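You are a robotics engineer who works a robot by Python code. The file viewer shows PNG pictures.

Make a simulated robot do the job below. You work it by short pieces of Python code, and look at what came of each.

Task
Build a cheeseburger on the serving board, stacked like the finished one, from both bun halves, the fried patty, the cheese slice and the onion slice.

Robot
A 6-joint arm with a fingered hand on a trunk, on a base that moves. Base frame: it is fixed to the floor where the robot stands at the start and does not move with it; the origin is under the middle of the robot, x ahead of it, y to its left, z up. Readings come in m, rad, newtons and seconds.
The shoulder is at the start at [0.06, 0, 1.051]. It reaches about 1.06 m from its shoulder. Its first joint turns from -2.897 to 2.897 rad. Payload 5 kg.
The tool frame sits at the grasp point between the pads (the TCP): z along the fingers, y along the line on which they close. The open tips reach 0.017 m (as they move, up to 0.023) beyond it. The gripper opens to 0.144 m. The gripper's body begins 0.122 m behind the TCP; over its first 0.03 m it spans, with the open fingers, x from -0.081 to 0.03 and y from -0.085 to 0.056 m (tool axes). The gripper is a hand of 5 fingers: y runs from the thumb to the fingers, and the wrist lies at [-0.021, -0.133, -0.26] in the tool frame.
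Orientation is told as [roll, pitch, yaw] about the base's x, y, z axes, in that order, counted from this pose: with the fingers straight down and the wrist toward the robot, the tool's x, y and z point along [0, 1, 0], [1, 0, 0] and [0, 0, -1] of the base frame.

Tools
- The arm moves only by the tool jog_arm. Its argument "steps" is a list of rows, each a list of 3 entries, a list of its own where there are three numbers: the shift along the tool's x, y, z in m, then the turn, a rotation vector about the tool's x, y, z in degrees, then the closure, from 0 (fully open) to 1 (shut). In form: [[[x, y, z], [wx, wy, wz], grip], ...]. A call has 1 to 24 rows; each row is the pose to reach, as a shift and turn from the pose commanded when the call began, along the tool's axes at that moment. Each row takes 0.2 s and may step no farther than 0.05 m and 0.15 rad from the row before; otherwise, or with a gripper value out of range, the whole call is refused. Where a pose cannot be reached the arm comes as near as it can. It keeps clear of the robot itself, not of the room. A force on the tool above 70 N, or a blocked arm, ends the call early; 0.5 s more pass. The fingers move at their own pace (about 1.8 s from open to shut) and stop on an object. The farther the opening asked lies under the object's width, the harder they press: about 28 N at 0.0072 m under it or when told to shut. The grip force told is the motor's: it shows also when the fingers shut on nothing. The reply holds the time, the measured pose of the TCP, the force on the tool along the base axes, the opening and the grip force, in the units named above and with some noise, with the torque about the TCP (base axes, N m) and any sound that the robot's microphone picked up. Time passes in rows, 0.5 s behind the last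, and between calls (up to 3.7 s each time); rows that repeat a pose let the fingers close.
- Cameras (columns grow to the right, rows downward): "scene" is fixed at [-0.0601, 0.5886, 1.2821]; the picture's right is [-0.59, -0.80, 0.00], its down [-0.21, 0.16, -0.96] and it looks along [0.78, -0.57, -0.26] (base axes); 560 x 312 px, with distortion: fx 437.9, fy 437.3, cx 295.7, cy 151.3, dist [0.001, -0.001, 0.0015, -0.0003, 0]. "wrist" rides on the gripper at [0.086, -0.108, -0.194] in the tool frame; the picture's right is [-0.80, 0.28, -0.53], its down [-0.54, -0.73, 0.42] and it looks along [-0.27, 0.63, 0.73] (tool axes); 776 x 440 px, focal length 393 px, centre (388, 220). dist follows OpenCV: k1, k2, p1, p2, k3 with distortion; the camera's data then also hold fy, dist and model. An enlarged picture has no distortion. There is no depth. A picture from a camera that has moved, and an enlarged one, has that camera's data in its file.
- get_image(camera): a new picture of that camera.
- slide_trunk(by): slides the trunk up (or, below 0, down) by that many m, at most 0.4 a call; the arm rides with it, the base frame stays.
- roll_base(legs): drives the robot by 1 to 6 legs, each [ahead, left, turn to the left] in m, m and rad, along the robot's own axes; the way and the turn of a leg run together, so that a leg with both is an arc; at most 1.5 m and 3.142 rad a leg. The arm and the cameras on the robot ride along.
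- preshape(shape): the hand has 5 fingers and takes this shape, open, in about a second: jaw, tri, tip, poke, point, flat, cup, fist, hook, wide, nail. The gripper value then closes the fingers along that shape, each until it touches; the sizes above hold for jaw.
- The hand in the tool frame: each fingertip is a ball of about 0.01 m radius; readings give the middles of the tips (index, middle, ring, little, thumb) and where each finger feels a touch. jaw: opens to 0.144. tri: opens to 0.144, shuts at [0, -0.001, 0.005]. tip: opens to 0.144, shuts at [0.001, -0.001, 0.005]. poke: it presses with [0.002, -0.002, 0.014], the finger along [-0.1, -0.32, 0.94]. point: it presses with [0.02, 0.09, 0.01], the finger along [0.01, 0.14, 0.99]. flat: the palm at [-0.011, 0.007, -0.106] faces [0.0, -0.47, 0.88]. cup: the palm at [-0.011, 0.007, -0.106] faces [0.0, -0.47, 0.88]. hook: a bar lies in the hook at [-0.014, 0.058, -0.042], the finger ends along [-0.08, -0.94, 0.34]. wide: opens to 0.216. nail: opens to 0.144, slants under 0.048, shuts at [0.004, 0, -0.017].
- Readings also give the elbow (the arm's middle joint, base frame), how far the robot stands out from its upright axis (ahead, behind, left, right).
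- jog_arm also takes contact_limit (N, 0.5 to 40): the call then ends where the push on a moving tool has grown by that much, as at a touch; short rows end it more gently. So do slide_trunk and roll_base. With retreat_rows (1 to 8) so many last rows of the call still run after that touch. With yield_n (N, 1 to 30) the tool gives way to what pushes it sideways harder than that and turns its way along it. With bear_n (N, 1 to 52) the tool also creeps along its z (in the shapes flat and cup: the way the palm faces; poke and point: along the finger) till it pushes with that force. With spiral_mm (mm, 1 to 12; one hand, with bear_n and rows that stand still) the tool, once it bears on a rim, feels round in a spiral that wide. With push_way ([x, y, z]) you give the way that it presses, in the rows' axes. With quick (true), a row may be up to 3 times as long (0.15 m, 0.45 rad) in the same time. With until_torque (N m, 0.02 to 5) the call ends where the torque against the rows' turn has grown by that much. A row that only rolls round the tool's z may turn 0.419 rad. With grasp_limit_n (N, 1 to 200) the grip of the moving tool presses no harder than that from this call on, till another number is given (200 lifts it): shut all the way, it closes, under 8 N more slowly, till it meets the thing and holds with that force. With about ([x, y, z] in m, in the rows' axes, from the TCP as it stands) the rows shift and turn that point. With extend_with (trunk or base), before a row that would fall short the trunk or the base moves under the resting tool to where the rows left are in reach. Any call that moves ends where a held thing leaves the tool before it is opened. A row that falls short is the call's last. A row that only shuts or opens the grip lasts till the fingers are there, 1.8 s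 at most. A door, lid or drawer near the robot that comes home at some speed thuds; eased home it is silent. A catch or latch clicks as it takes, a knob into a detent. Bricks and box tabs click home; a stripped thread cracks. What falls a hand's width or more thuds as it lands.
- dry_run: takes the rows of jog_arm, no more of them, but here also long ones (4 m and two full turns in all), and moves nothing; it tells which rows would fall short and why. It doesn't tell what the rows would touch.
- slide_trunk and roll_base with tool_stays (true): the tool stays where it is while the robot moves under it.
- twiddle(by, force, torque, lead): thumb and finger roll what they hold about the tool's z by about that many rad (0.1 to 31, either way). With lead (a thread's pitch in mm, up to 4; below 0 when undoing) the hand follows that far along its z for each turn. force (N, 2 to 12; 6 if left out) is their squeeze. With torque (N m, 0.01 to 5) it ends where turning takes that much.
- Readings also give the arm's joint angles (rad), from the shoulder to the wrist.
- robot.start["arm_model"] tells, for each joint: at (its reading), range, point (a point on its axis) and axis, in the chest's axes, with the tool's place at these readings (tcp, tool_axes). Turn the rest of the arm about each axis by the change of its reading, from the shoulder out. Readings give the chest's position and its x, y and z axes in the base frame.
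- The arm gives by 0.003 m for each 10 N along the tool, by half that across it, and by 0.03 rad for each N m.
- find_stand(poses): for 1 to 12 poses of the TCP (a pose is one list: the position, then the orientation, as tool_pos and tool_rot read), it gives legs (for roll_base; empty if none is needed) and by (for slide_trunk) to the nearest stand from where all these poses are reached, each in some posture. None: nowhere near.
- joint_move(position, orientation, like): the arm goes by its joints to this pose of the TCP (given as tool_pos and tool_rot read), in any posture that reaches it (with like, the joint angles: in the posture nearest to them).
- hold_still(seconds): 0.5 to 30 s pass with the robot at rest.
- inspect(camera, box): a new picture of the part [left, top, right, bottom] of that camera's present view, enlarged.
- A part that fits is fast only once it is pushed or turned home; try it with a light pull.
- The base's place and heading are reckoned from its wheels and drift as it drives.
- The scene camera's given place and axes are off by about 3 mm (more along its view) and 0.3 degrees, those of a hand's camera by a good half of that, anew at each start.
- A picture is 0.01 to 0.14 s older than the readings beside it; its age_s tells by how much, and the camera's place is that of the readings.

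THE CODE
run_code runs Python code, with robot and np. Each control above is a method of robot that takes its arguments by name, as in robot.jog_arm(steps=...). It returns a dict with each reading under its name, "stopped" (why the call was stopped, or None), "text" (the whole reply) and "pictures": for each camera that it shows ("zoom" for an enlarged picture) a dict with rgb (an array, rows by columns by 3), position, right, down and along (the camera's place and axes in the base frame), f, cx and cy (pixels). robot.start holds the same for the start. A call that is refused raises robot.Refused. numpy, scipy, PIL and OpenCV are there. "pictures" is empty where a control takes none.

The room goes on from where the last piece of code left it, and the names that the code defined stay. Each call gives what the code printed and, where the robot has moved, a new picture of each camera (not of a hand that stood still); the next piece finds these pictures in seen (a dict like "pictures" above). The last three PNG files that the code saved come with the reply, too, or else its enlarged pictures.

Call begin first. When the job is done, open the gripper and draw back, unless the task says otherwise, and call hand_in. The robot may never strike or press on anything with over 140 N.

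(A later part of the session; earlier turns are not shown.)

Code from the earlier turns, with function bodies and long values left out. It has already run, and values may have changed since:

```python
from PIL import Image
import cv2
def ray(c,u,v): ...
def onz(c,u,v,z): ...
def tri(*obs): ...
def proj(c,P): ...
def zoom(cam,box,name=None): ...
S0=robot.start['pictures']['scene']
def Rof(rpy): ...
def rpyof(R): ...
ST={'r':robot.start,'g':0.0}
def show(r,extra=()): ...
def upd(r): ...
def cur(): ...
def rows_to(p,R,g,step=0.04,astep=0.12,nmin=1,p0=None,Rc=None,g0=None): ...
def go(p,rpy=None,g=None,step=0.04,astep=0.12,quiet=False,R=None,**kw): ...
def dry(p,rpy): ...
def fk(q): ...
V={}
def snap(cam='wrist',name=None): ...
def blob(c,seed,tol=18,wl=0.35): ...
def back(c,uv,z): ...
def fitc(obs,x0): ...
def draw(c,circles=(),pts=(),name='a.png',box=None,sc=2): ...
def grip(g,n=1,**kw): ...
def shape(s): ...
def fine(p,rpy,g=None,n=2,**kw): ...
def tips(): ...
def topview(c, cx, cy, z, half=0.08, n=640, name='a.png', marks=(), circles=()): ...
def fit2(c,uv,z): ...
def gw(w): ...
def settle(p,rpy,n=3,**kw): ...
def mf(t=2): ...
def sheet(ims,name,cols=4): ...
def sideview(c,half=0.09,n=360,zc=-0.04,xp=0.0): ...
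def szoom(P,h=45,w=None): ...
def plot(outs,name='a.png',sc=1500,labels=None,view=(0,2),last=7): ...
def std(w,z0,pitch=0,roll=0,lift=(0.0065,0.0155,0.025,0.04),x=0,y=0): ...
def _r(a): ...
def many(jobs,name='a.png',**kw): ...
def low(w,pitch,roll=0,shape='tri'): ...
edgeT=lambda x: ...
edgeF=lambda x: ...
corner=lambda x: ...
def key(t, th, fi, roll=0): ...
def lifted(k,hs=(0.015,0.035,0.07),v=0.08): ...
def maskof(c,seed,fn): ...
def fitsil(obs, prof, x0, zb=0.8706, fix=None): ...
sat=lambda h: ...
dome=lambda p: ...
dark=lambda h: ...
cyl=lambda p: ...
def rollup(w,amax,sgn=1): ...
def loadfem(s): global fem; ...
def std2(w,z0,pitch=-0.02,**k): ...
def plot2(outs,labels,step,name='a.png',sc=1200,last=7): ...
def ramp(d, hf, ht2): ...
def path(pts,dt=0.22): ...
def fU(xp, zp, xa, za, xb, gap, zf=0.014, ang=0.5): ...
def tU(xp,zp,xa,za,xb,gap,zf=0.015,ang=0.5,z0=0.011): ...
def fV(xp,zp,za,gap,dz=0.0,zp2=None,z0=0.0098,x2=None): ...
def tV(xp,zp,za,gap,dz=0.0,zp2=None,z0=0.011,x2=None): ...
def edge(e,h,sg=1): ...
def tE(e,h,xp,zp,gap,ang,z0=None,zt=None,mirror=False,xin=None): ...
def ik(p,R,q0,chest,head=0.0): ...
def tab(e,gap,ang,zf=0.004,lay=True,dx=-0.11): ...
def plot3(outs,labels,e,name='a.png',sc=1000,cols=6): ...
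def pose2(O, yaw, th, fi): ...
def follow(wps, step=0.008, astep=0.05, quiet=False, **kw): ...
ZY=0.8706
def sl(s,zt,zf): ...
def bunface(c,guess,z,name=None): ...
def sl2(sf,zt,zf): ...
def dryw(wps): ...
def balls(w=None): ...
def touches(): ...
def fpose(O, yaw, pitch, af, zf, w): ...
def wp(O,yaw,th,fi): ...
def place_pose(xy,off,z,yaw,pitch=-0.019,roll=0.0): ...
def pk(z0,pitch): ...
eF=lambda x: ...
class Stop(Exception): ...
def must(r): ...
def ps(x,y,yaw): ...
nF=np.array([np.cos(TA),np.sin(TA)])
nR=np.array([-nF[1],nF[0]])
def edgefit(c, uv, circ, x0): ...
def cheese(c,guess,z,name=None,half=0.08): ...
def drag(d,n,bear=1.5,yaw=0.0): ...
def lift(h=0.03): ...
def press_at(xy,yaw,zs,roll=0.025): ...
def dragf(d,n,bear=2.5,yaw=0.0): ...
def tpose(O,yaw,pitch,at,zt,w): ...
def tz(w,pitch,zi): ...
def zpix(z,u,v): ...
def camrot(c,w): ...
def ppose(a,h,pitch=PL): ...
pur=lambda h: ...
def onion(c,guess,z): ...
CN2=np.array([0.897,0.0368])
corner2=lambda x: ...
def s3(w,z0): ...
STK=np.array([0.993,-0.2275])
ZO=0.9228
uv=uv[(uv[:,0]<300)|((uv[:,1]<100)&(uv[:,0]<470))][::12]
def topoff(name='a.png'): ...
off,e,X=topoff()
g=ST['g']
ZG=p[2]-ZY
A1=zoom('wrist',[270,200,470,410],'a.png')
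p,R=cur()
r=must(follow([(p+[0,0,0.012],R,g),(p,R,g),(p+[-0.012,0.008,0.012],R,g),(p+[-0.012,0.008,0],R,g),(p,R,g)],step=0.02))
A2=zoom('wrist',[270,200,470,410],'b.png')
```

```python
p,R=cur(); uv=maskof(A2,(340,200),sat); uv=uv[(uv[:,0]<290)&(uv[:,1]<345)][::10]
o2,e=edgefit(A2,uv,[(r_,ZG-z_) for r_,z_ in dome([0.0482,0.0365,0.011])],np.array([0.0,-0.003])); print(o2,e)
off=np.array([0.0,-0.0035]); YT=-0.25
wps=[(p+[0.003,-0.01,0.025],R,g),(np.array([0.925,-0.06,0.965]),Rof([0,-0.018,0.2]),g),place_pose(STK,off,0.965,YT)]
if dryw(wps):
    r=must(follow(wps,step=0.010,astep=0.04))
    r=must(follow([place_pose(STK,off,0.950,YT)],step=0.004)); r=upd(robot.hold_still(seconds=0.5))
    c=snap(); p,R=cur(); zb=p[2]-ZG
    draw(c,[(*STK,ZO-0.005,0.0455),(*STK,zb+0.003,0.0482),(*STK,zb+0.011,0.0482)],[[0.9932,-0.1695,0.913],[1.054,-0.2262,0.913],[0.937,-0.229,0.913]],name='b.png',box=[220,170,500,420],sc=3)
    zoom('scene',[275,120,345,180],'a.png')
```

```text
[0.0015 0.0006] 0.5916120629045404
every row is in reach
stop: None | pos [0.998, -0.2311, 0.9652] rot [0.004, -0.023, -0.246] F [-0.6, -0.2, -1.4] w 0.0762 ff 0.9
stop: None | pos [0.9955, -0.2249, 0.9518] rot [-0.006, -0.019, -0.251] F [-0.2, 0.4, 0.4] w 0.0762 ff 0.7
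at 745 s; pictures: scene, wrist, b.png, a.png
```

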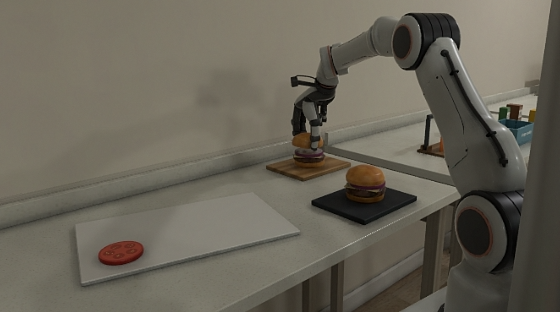

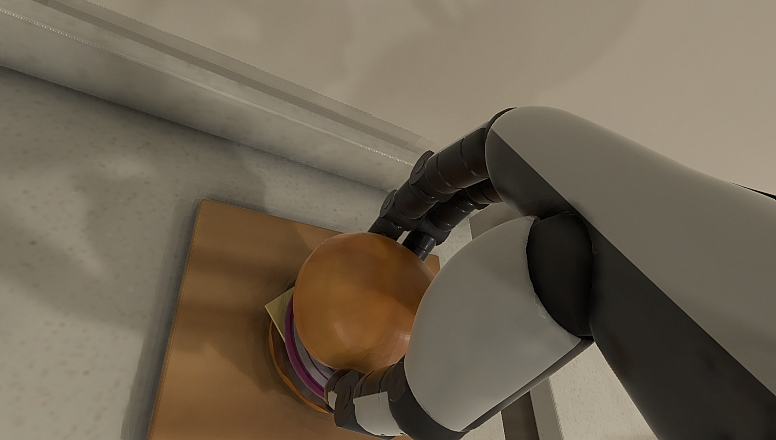

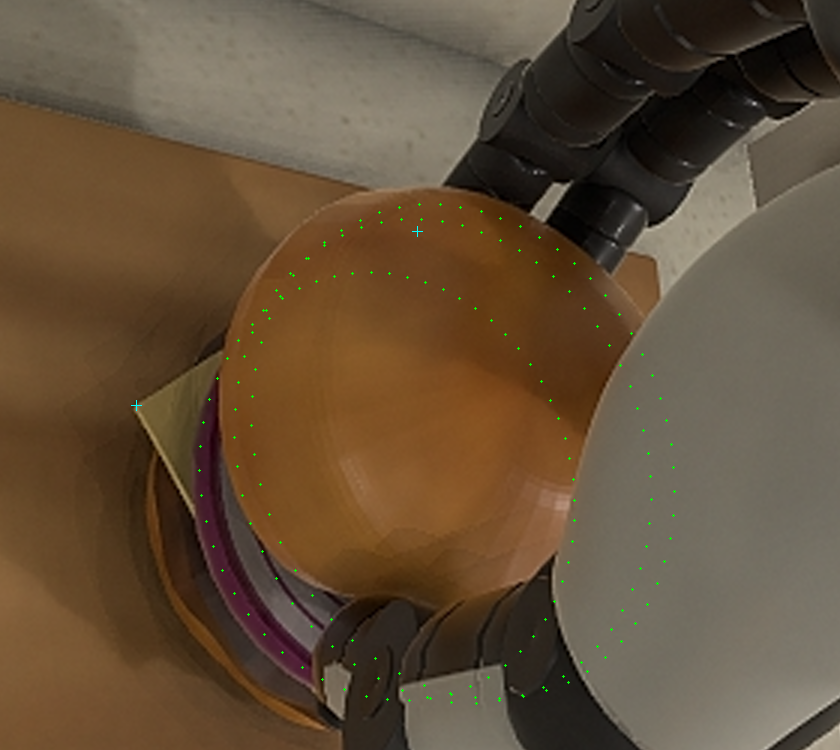

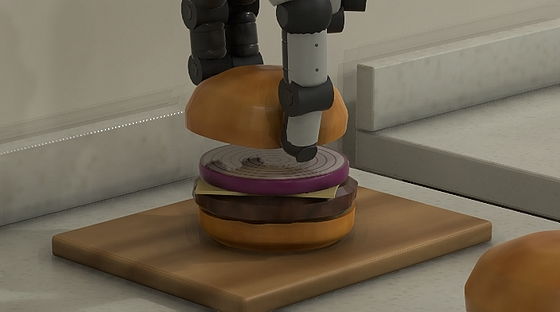

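```python
off=np.array([0.0005,-0.0015]); P_=place_pose(STK,off,0.945,YT)
must(fine(P_[0],[0,-0.019,YT],n=3))
r=follow([place_pose(STK,off,0.9395,YT)],step=0.0015,contact_limit=2); print(touches(),mf(1))
zoom('scene',[280,122,340,178],'a.png')
r=grip(gw(0.086),grasp_limit_n=2); show(r); r=grip(gw(0.096)); show(r)
zoom('scene',[280,122,340,178],'b.png')
r=grip(gw(0.125),grasp_limit_n=10); lift(0.07)
zoom('scene',[280,122,340,178],'c.png')
```

```text
stop: None | pos [0.9946, -0.2273, 0.9466] rot [0.004, -0.02, -0.25] F [0.6, -1.0, 0.1] w 0.0762 ff 0.5
stop: None | pos [0.9943, -0.2289, 0.9379] rot [0.002, -0.017, -0.249] F [-0.1, -0.1, 0.5] w 0.0762 ff 0.9
[] [ 0.12 -0.35 -0.33]
stop: None | pos [0.9944, -0.229, 0.9383] rot [0.004, -0.017, -0.25] F [0.6, 0.0, -1.0] w 0.0859 ff 0.2
stop: None | pos [0.9944, -0.2289, 0.9384] rot [0.004, -0.017, -0.25] F [-0.7, 0.4, -0.1] w 0.0949 ff 0.1
at 753 s; pictures: scene, wrist, a.png, b.png, c.png
```

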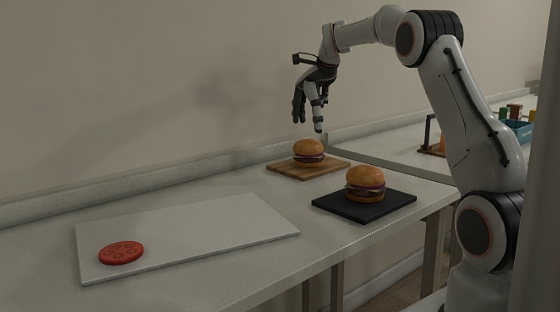

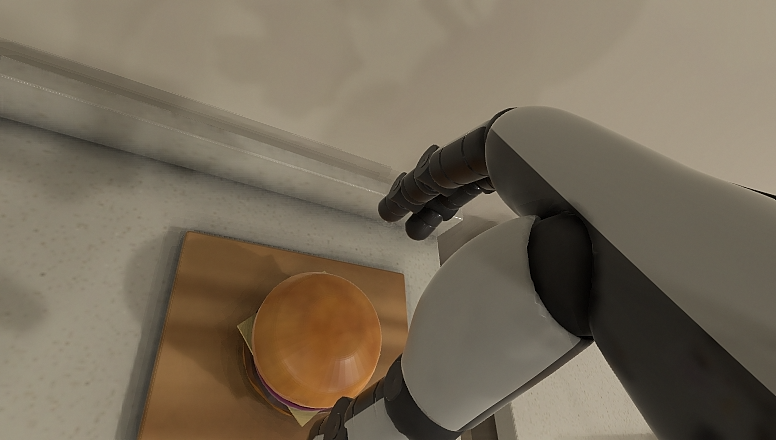

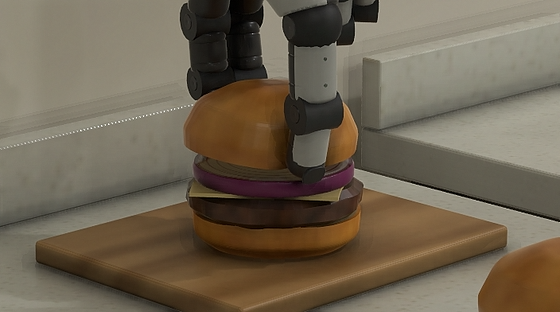

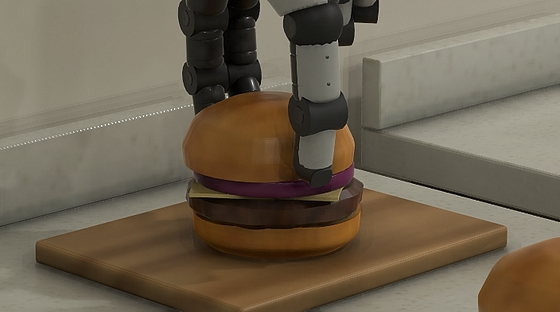

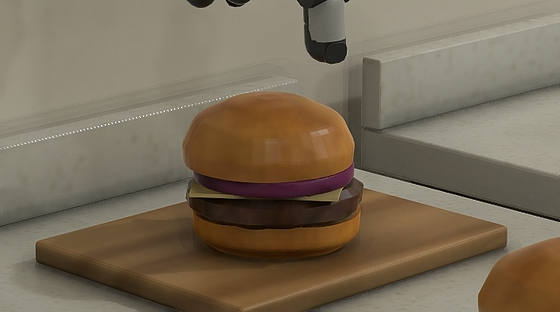

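```python
r=fine([0.96,-0.29,1.07],[0,0,-0.45],g=0.0); r=upd(robot.hold_still(seconds=0.7)); V['f1']=snap()
r=fine([0.86,-0.25,1.07],[0,0,-0.3]); r=upd(robot.hold_still(seconds=0.7)); V['f2']=snap()
a=topview(V['f1'],*STK,ZO+0.011,name=None,n=450,circles=[(*STK,0.0482)],marks=[STK]); b=topview(V['f2'],*STK,ZO+0.011,name=None,n=450,circles=[(*STK,0.0482)],marks=[STK]); sheet([a,b],'a.png',2)
r=go([0.74,-0.30,1.22],[0,0,-0.4]); r=upd(robot.hold_still(seconds=5))
zoom('scene',[260,125,425,230],'b.png')
c=snap('scene'); d=np.abs(c['rgb'].astype(int)-S0['rgb'].astype(int)).sum(2)
Image.fromarray(np.concatenate([np.concatenate([S0['rgb'],c['rgb']],1),np.concatenate([np.repeat(np.clip(d*2,0,255).astype(np.uint8)[...,None],3,2)]*2,1)],0)[:,:1120]).save('c.png')
```

```text
stop: None | pos [0.9605, -0.2891, 1.0698] rot [-0.008, 0.008, -0.453] F [0.3, 0.5, 0.2] w 0.138 ff 0.0
stop: None | pos [0.8603, -0.2495, 1.0716] rot [-0.002, 0.008, -0.298] F [0.1, 0.1, 0.4] w 0.138 ff 0.1
stop: None | pos [0.738, -0.3015, 1.2186] rot [0.004, 0.002, -0.401] F [0.1, -0.2, 0.0] w 0.138 ff 0.1
at 764 s; pictures: scene, wrist, a.png, b.png, c.png
```

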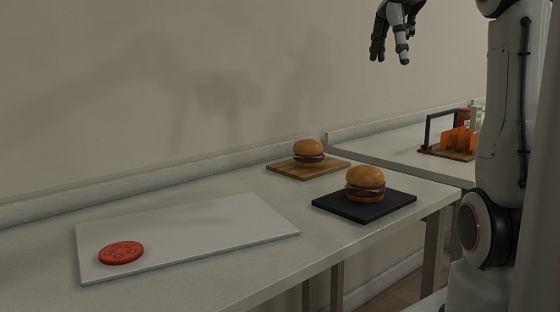

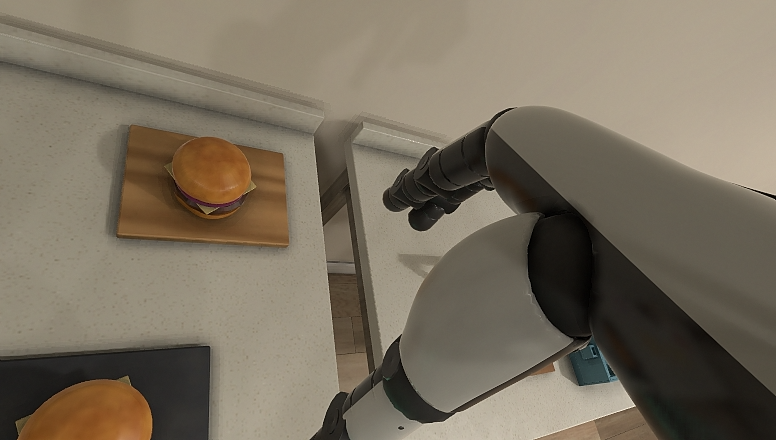

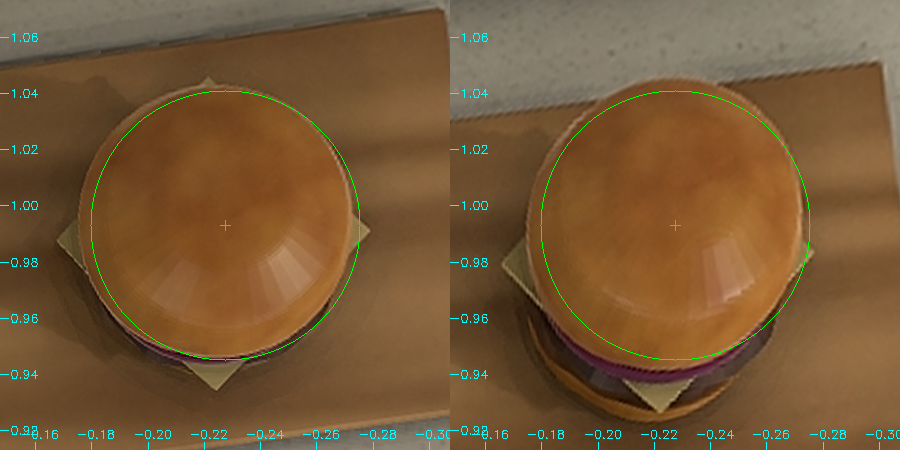

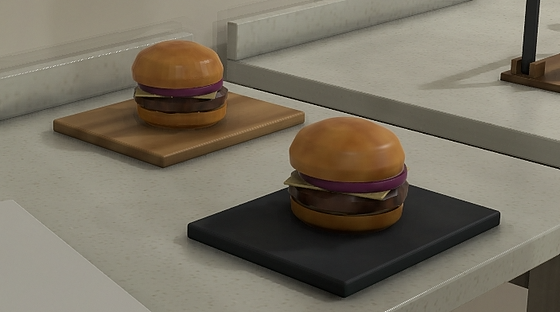

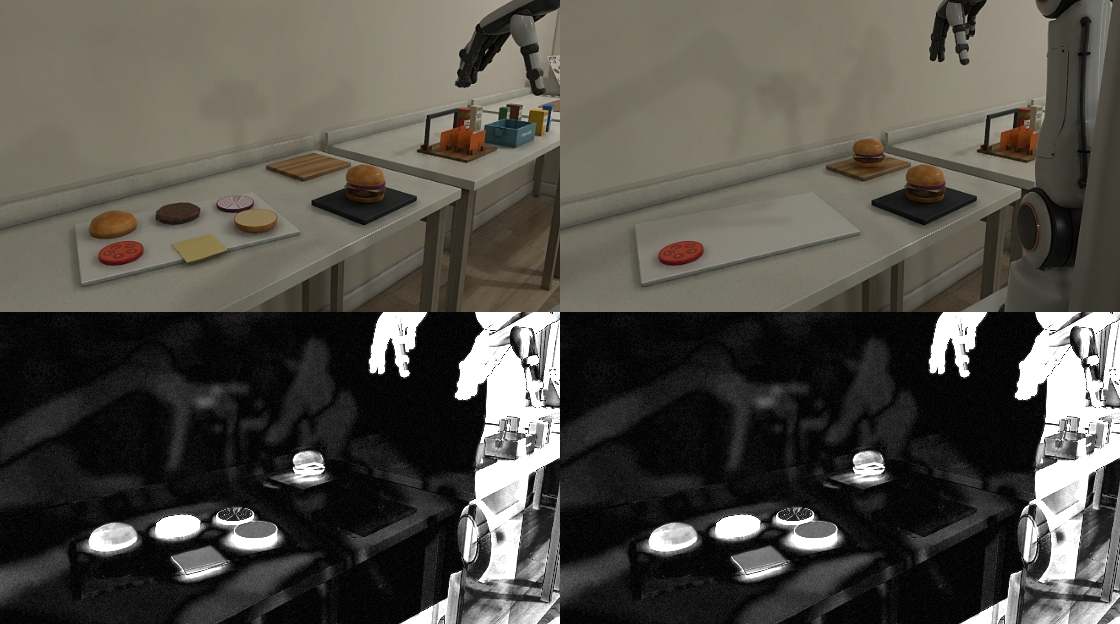

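Request:
hand_in()

```text
Handed in.
```

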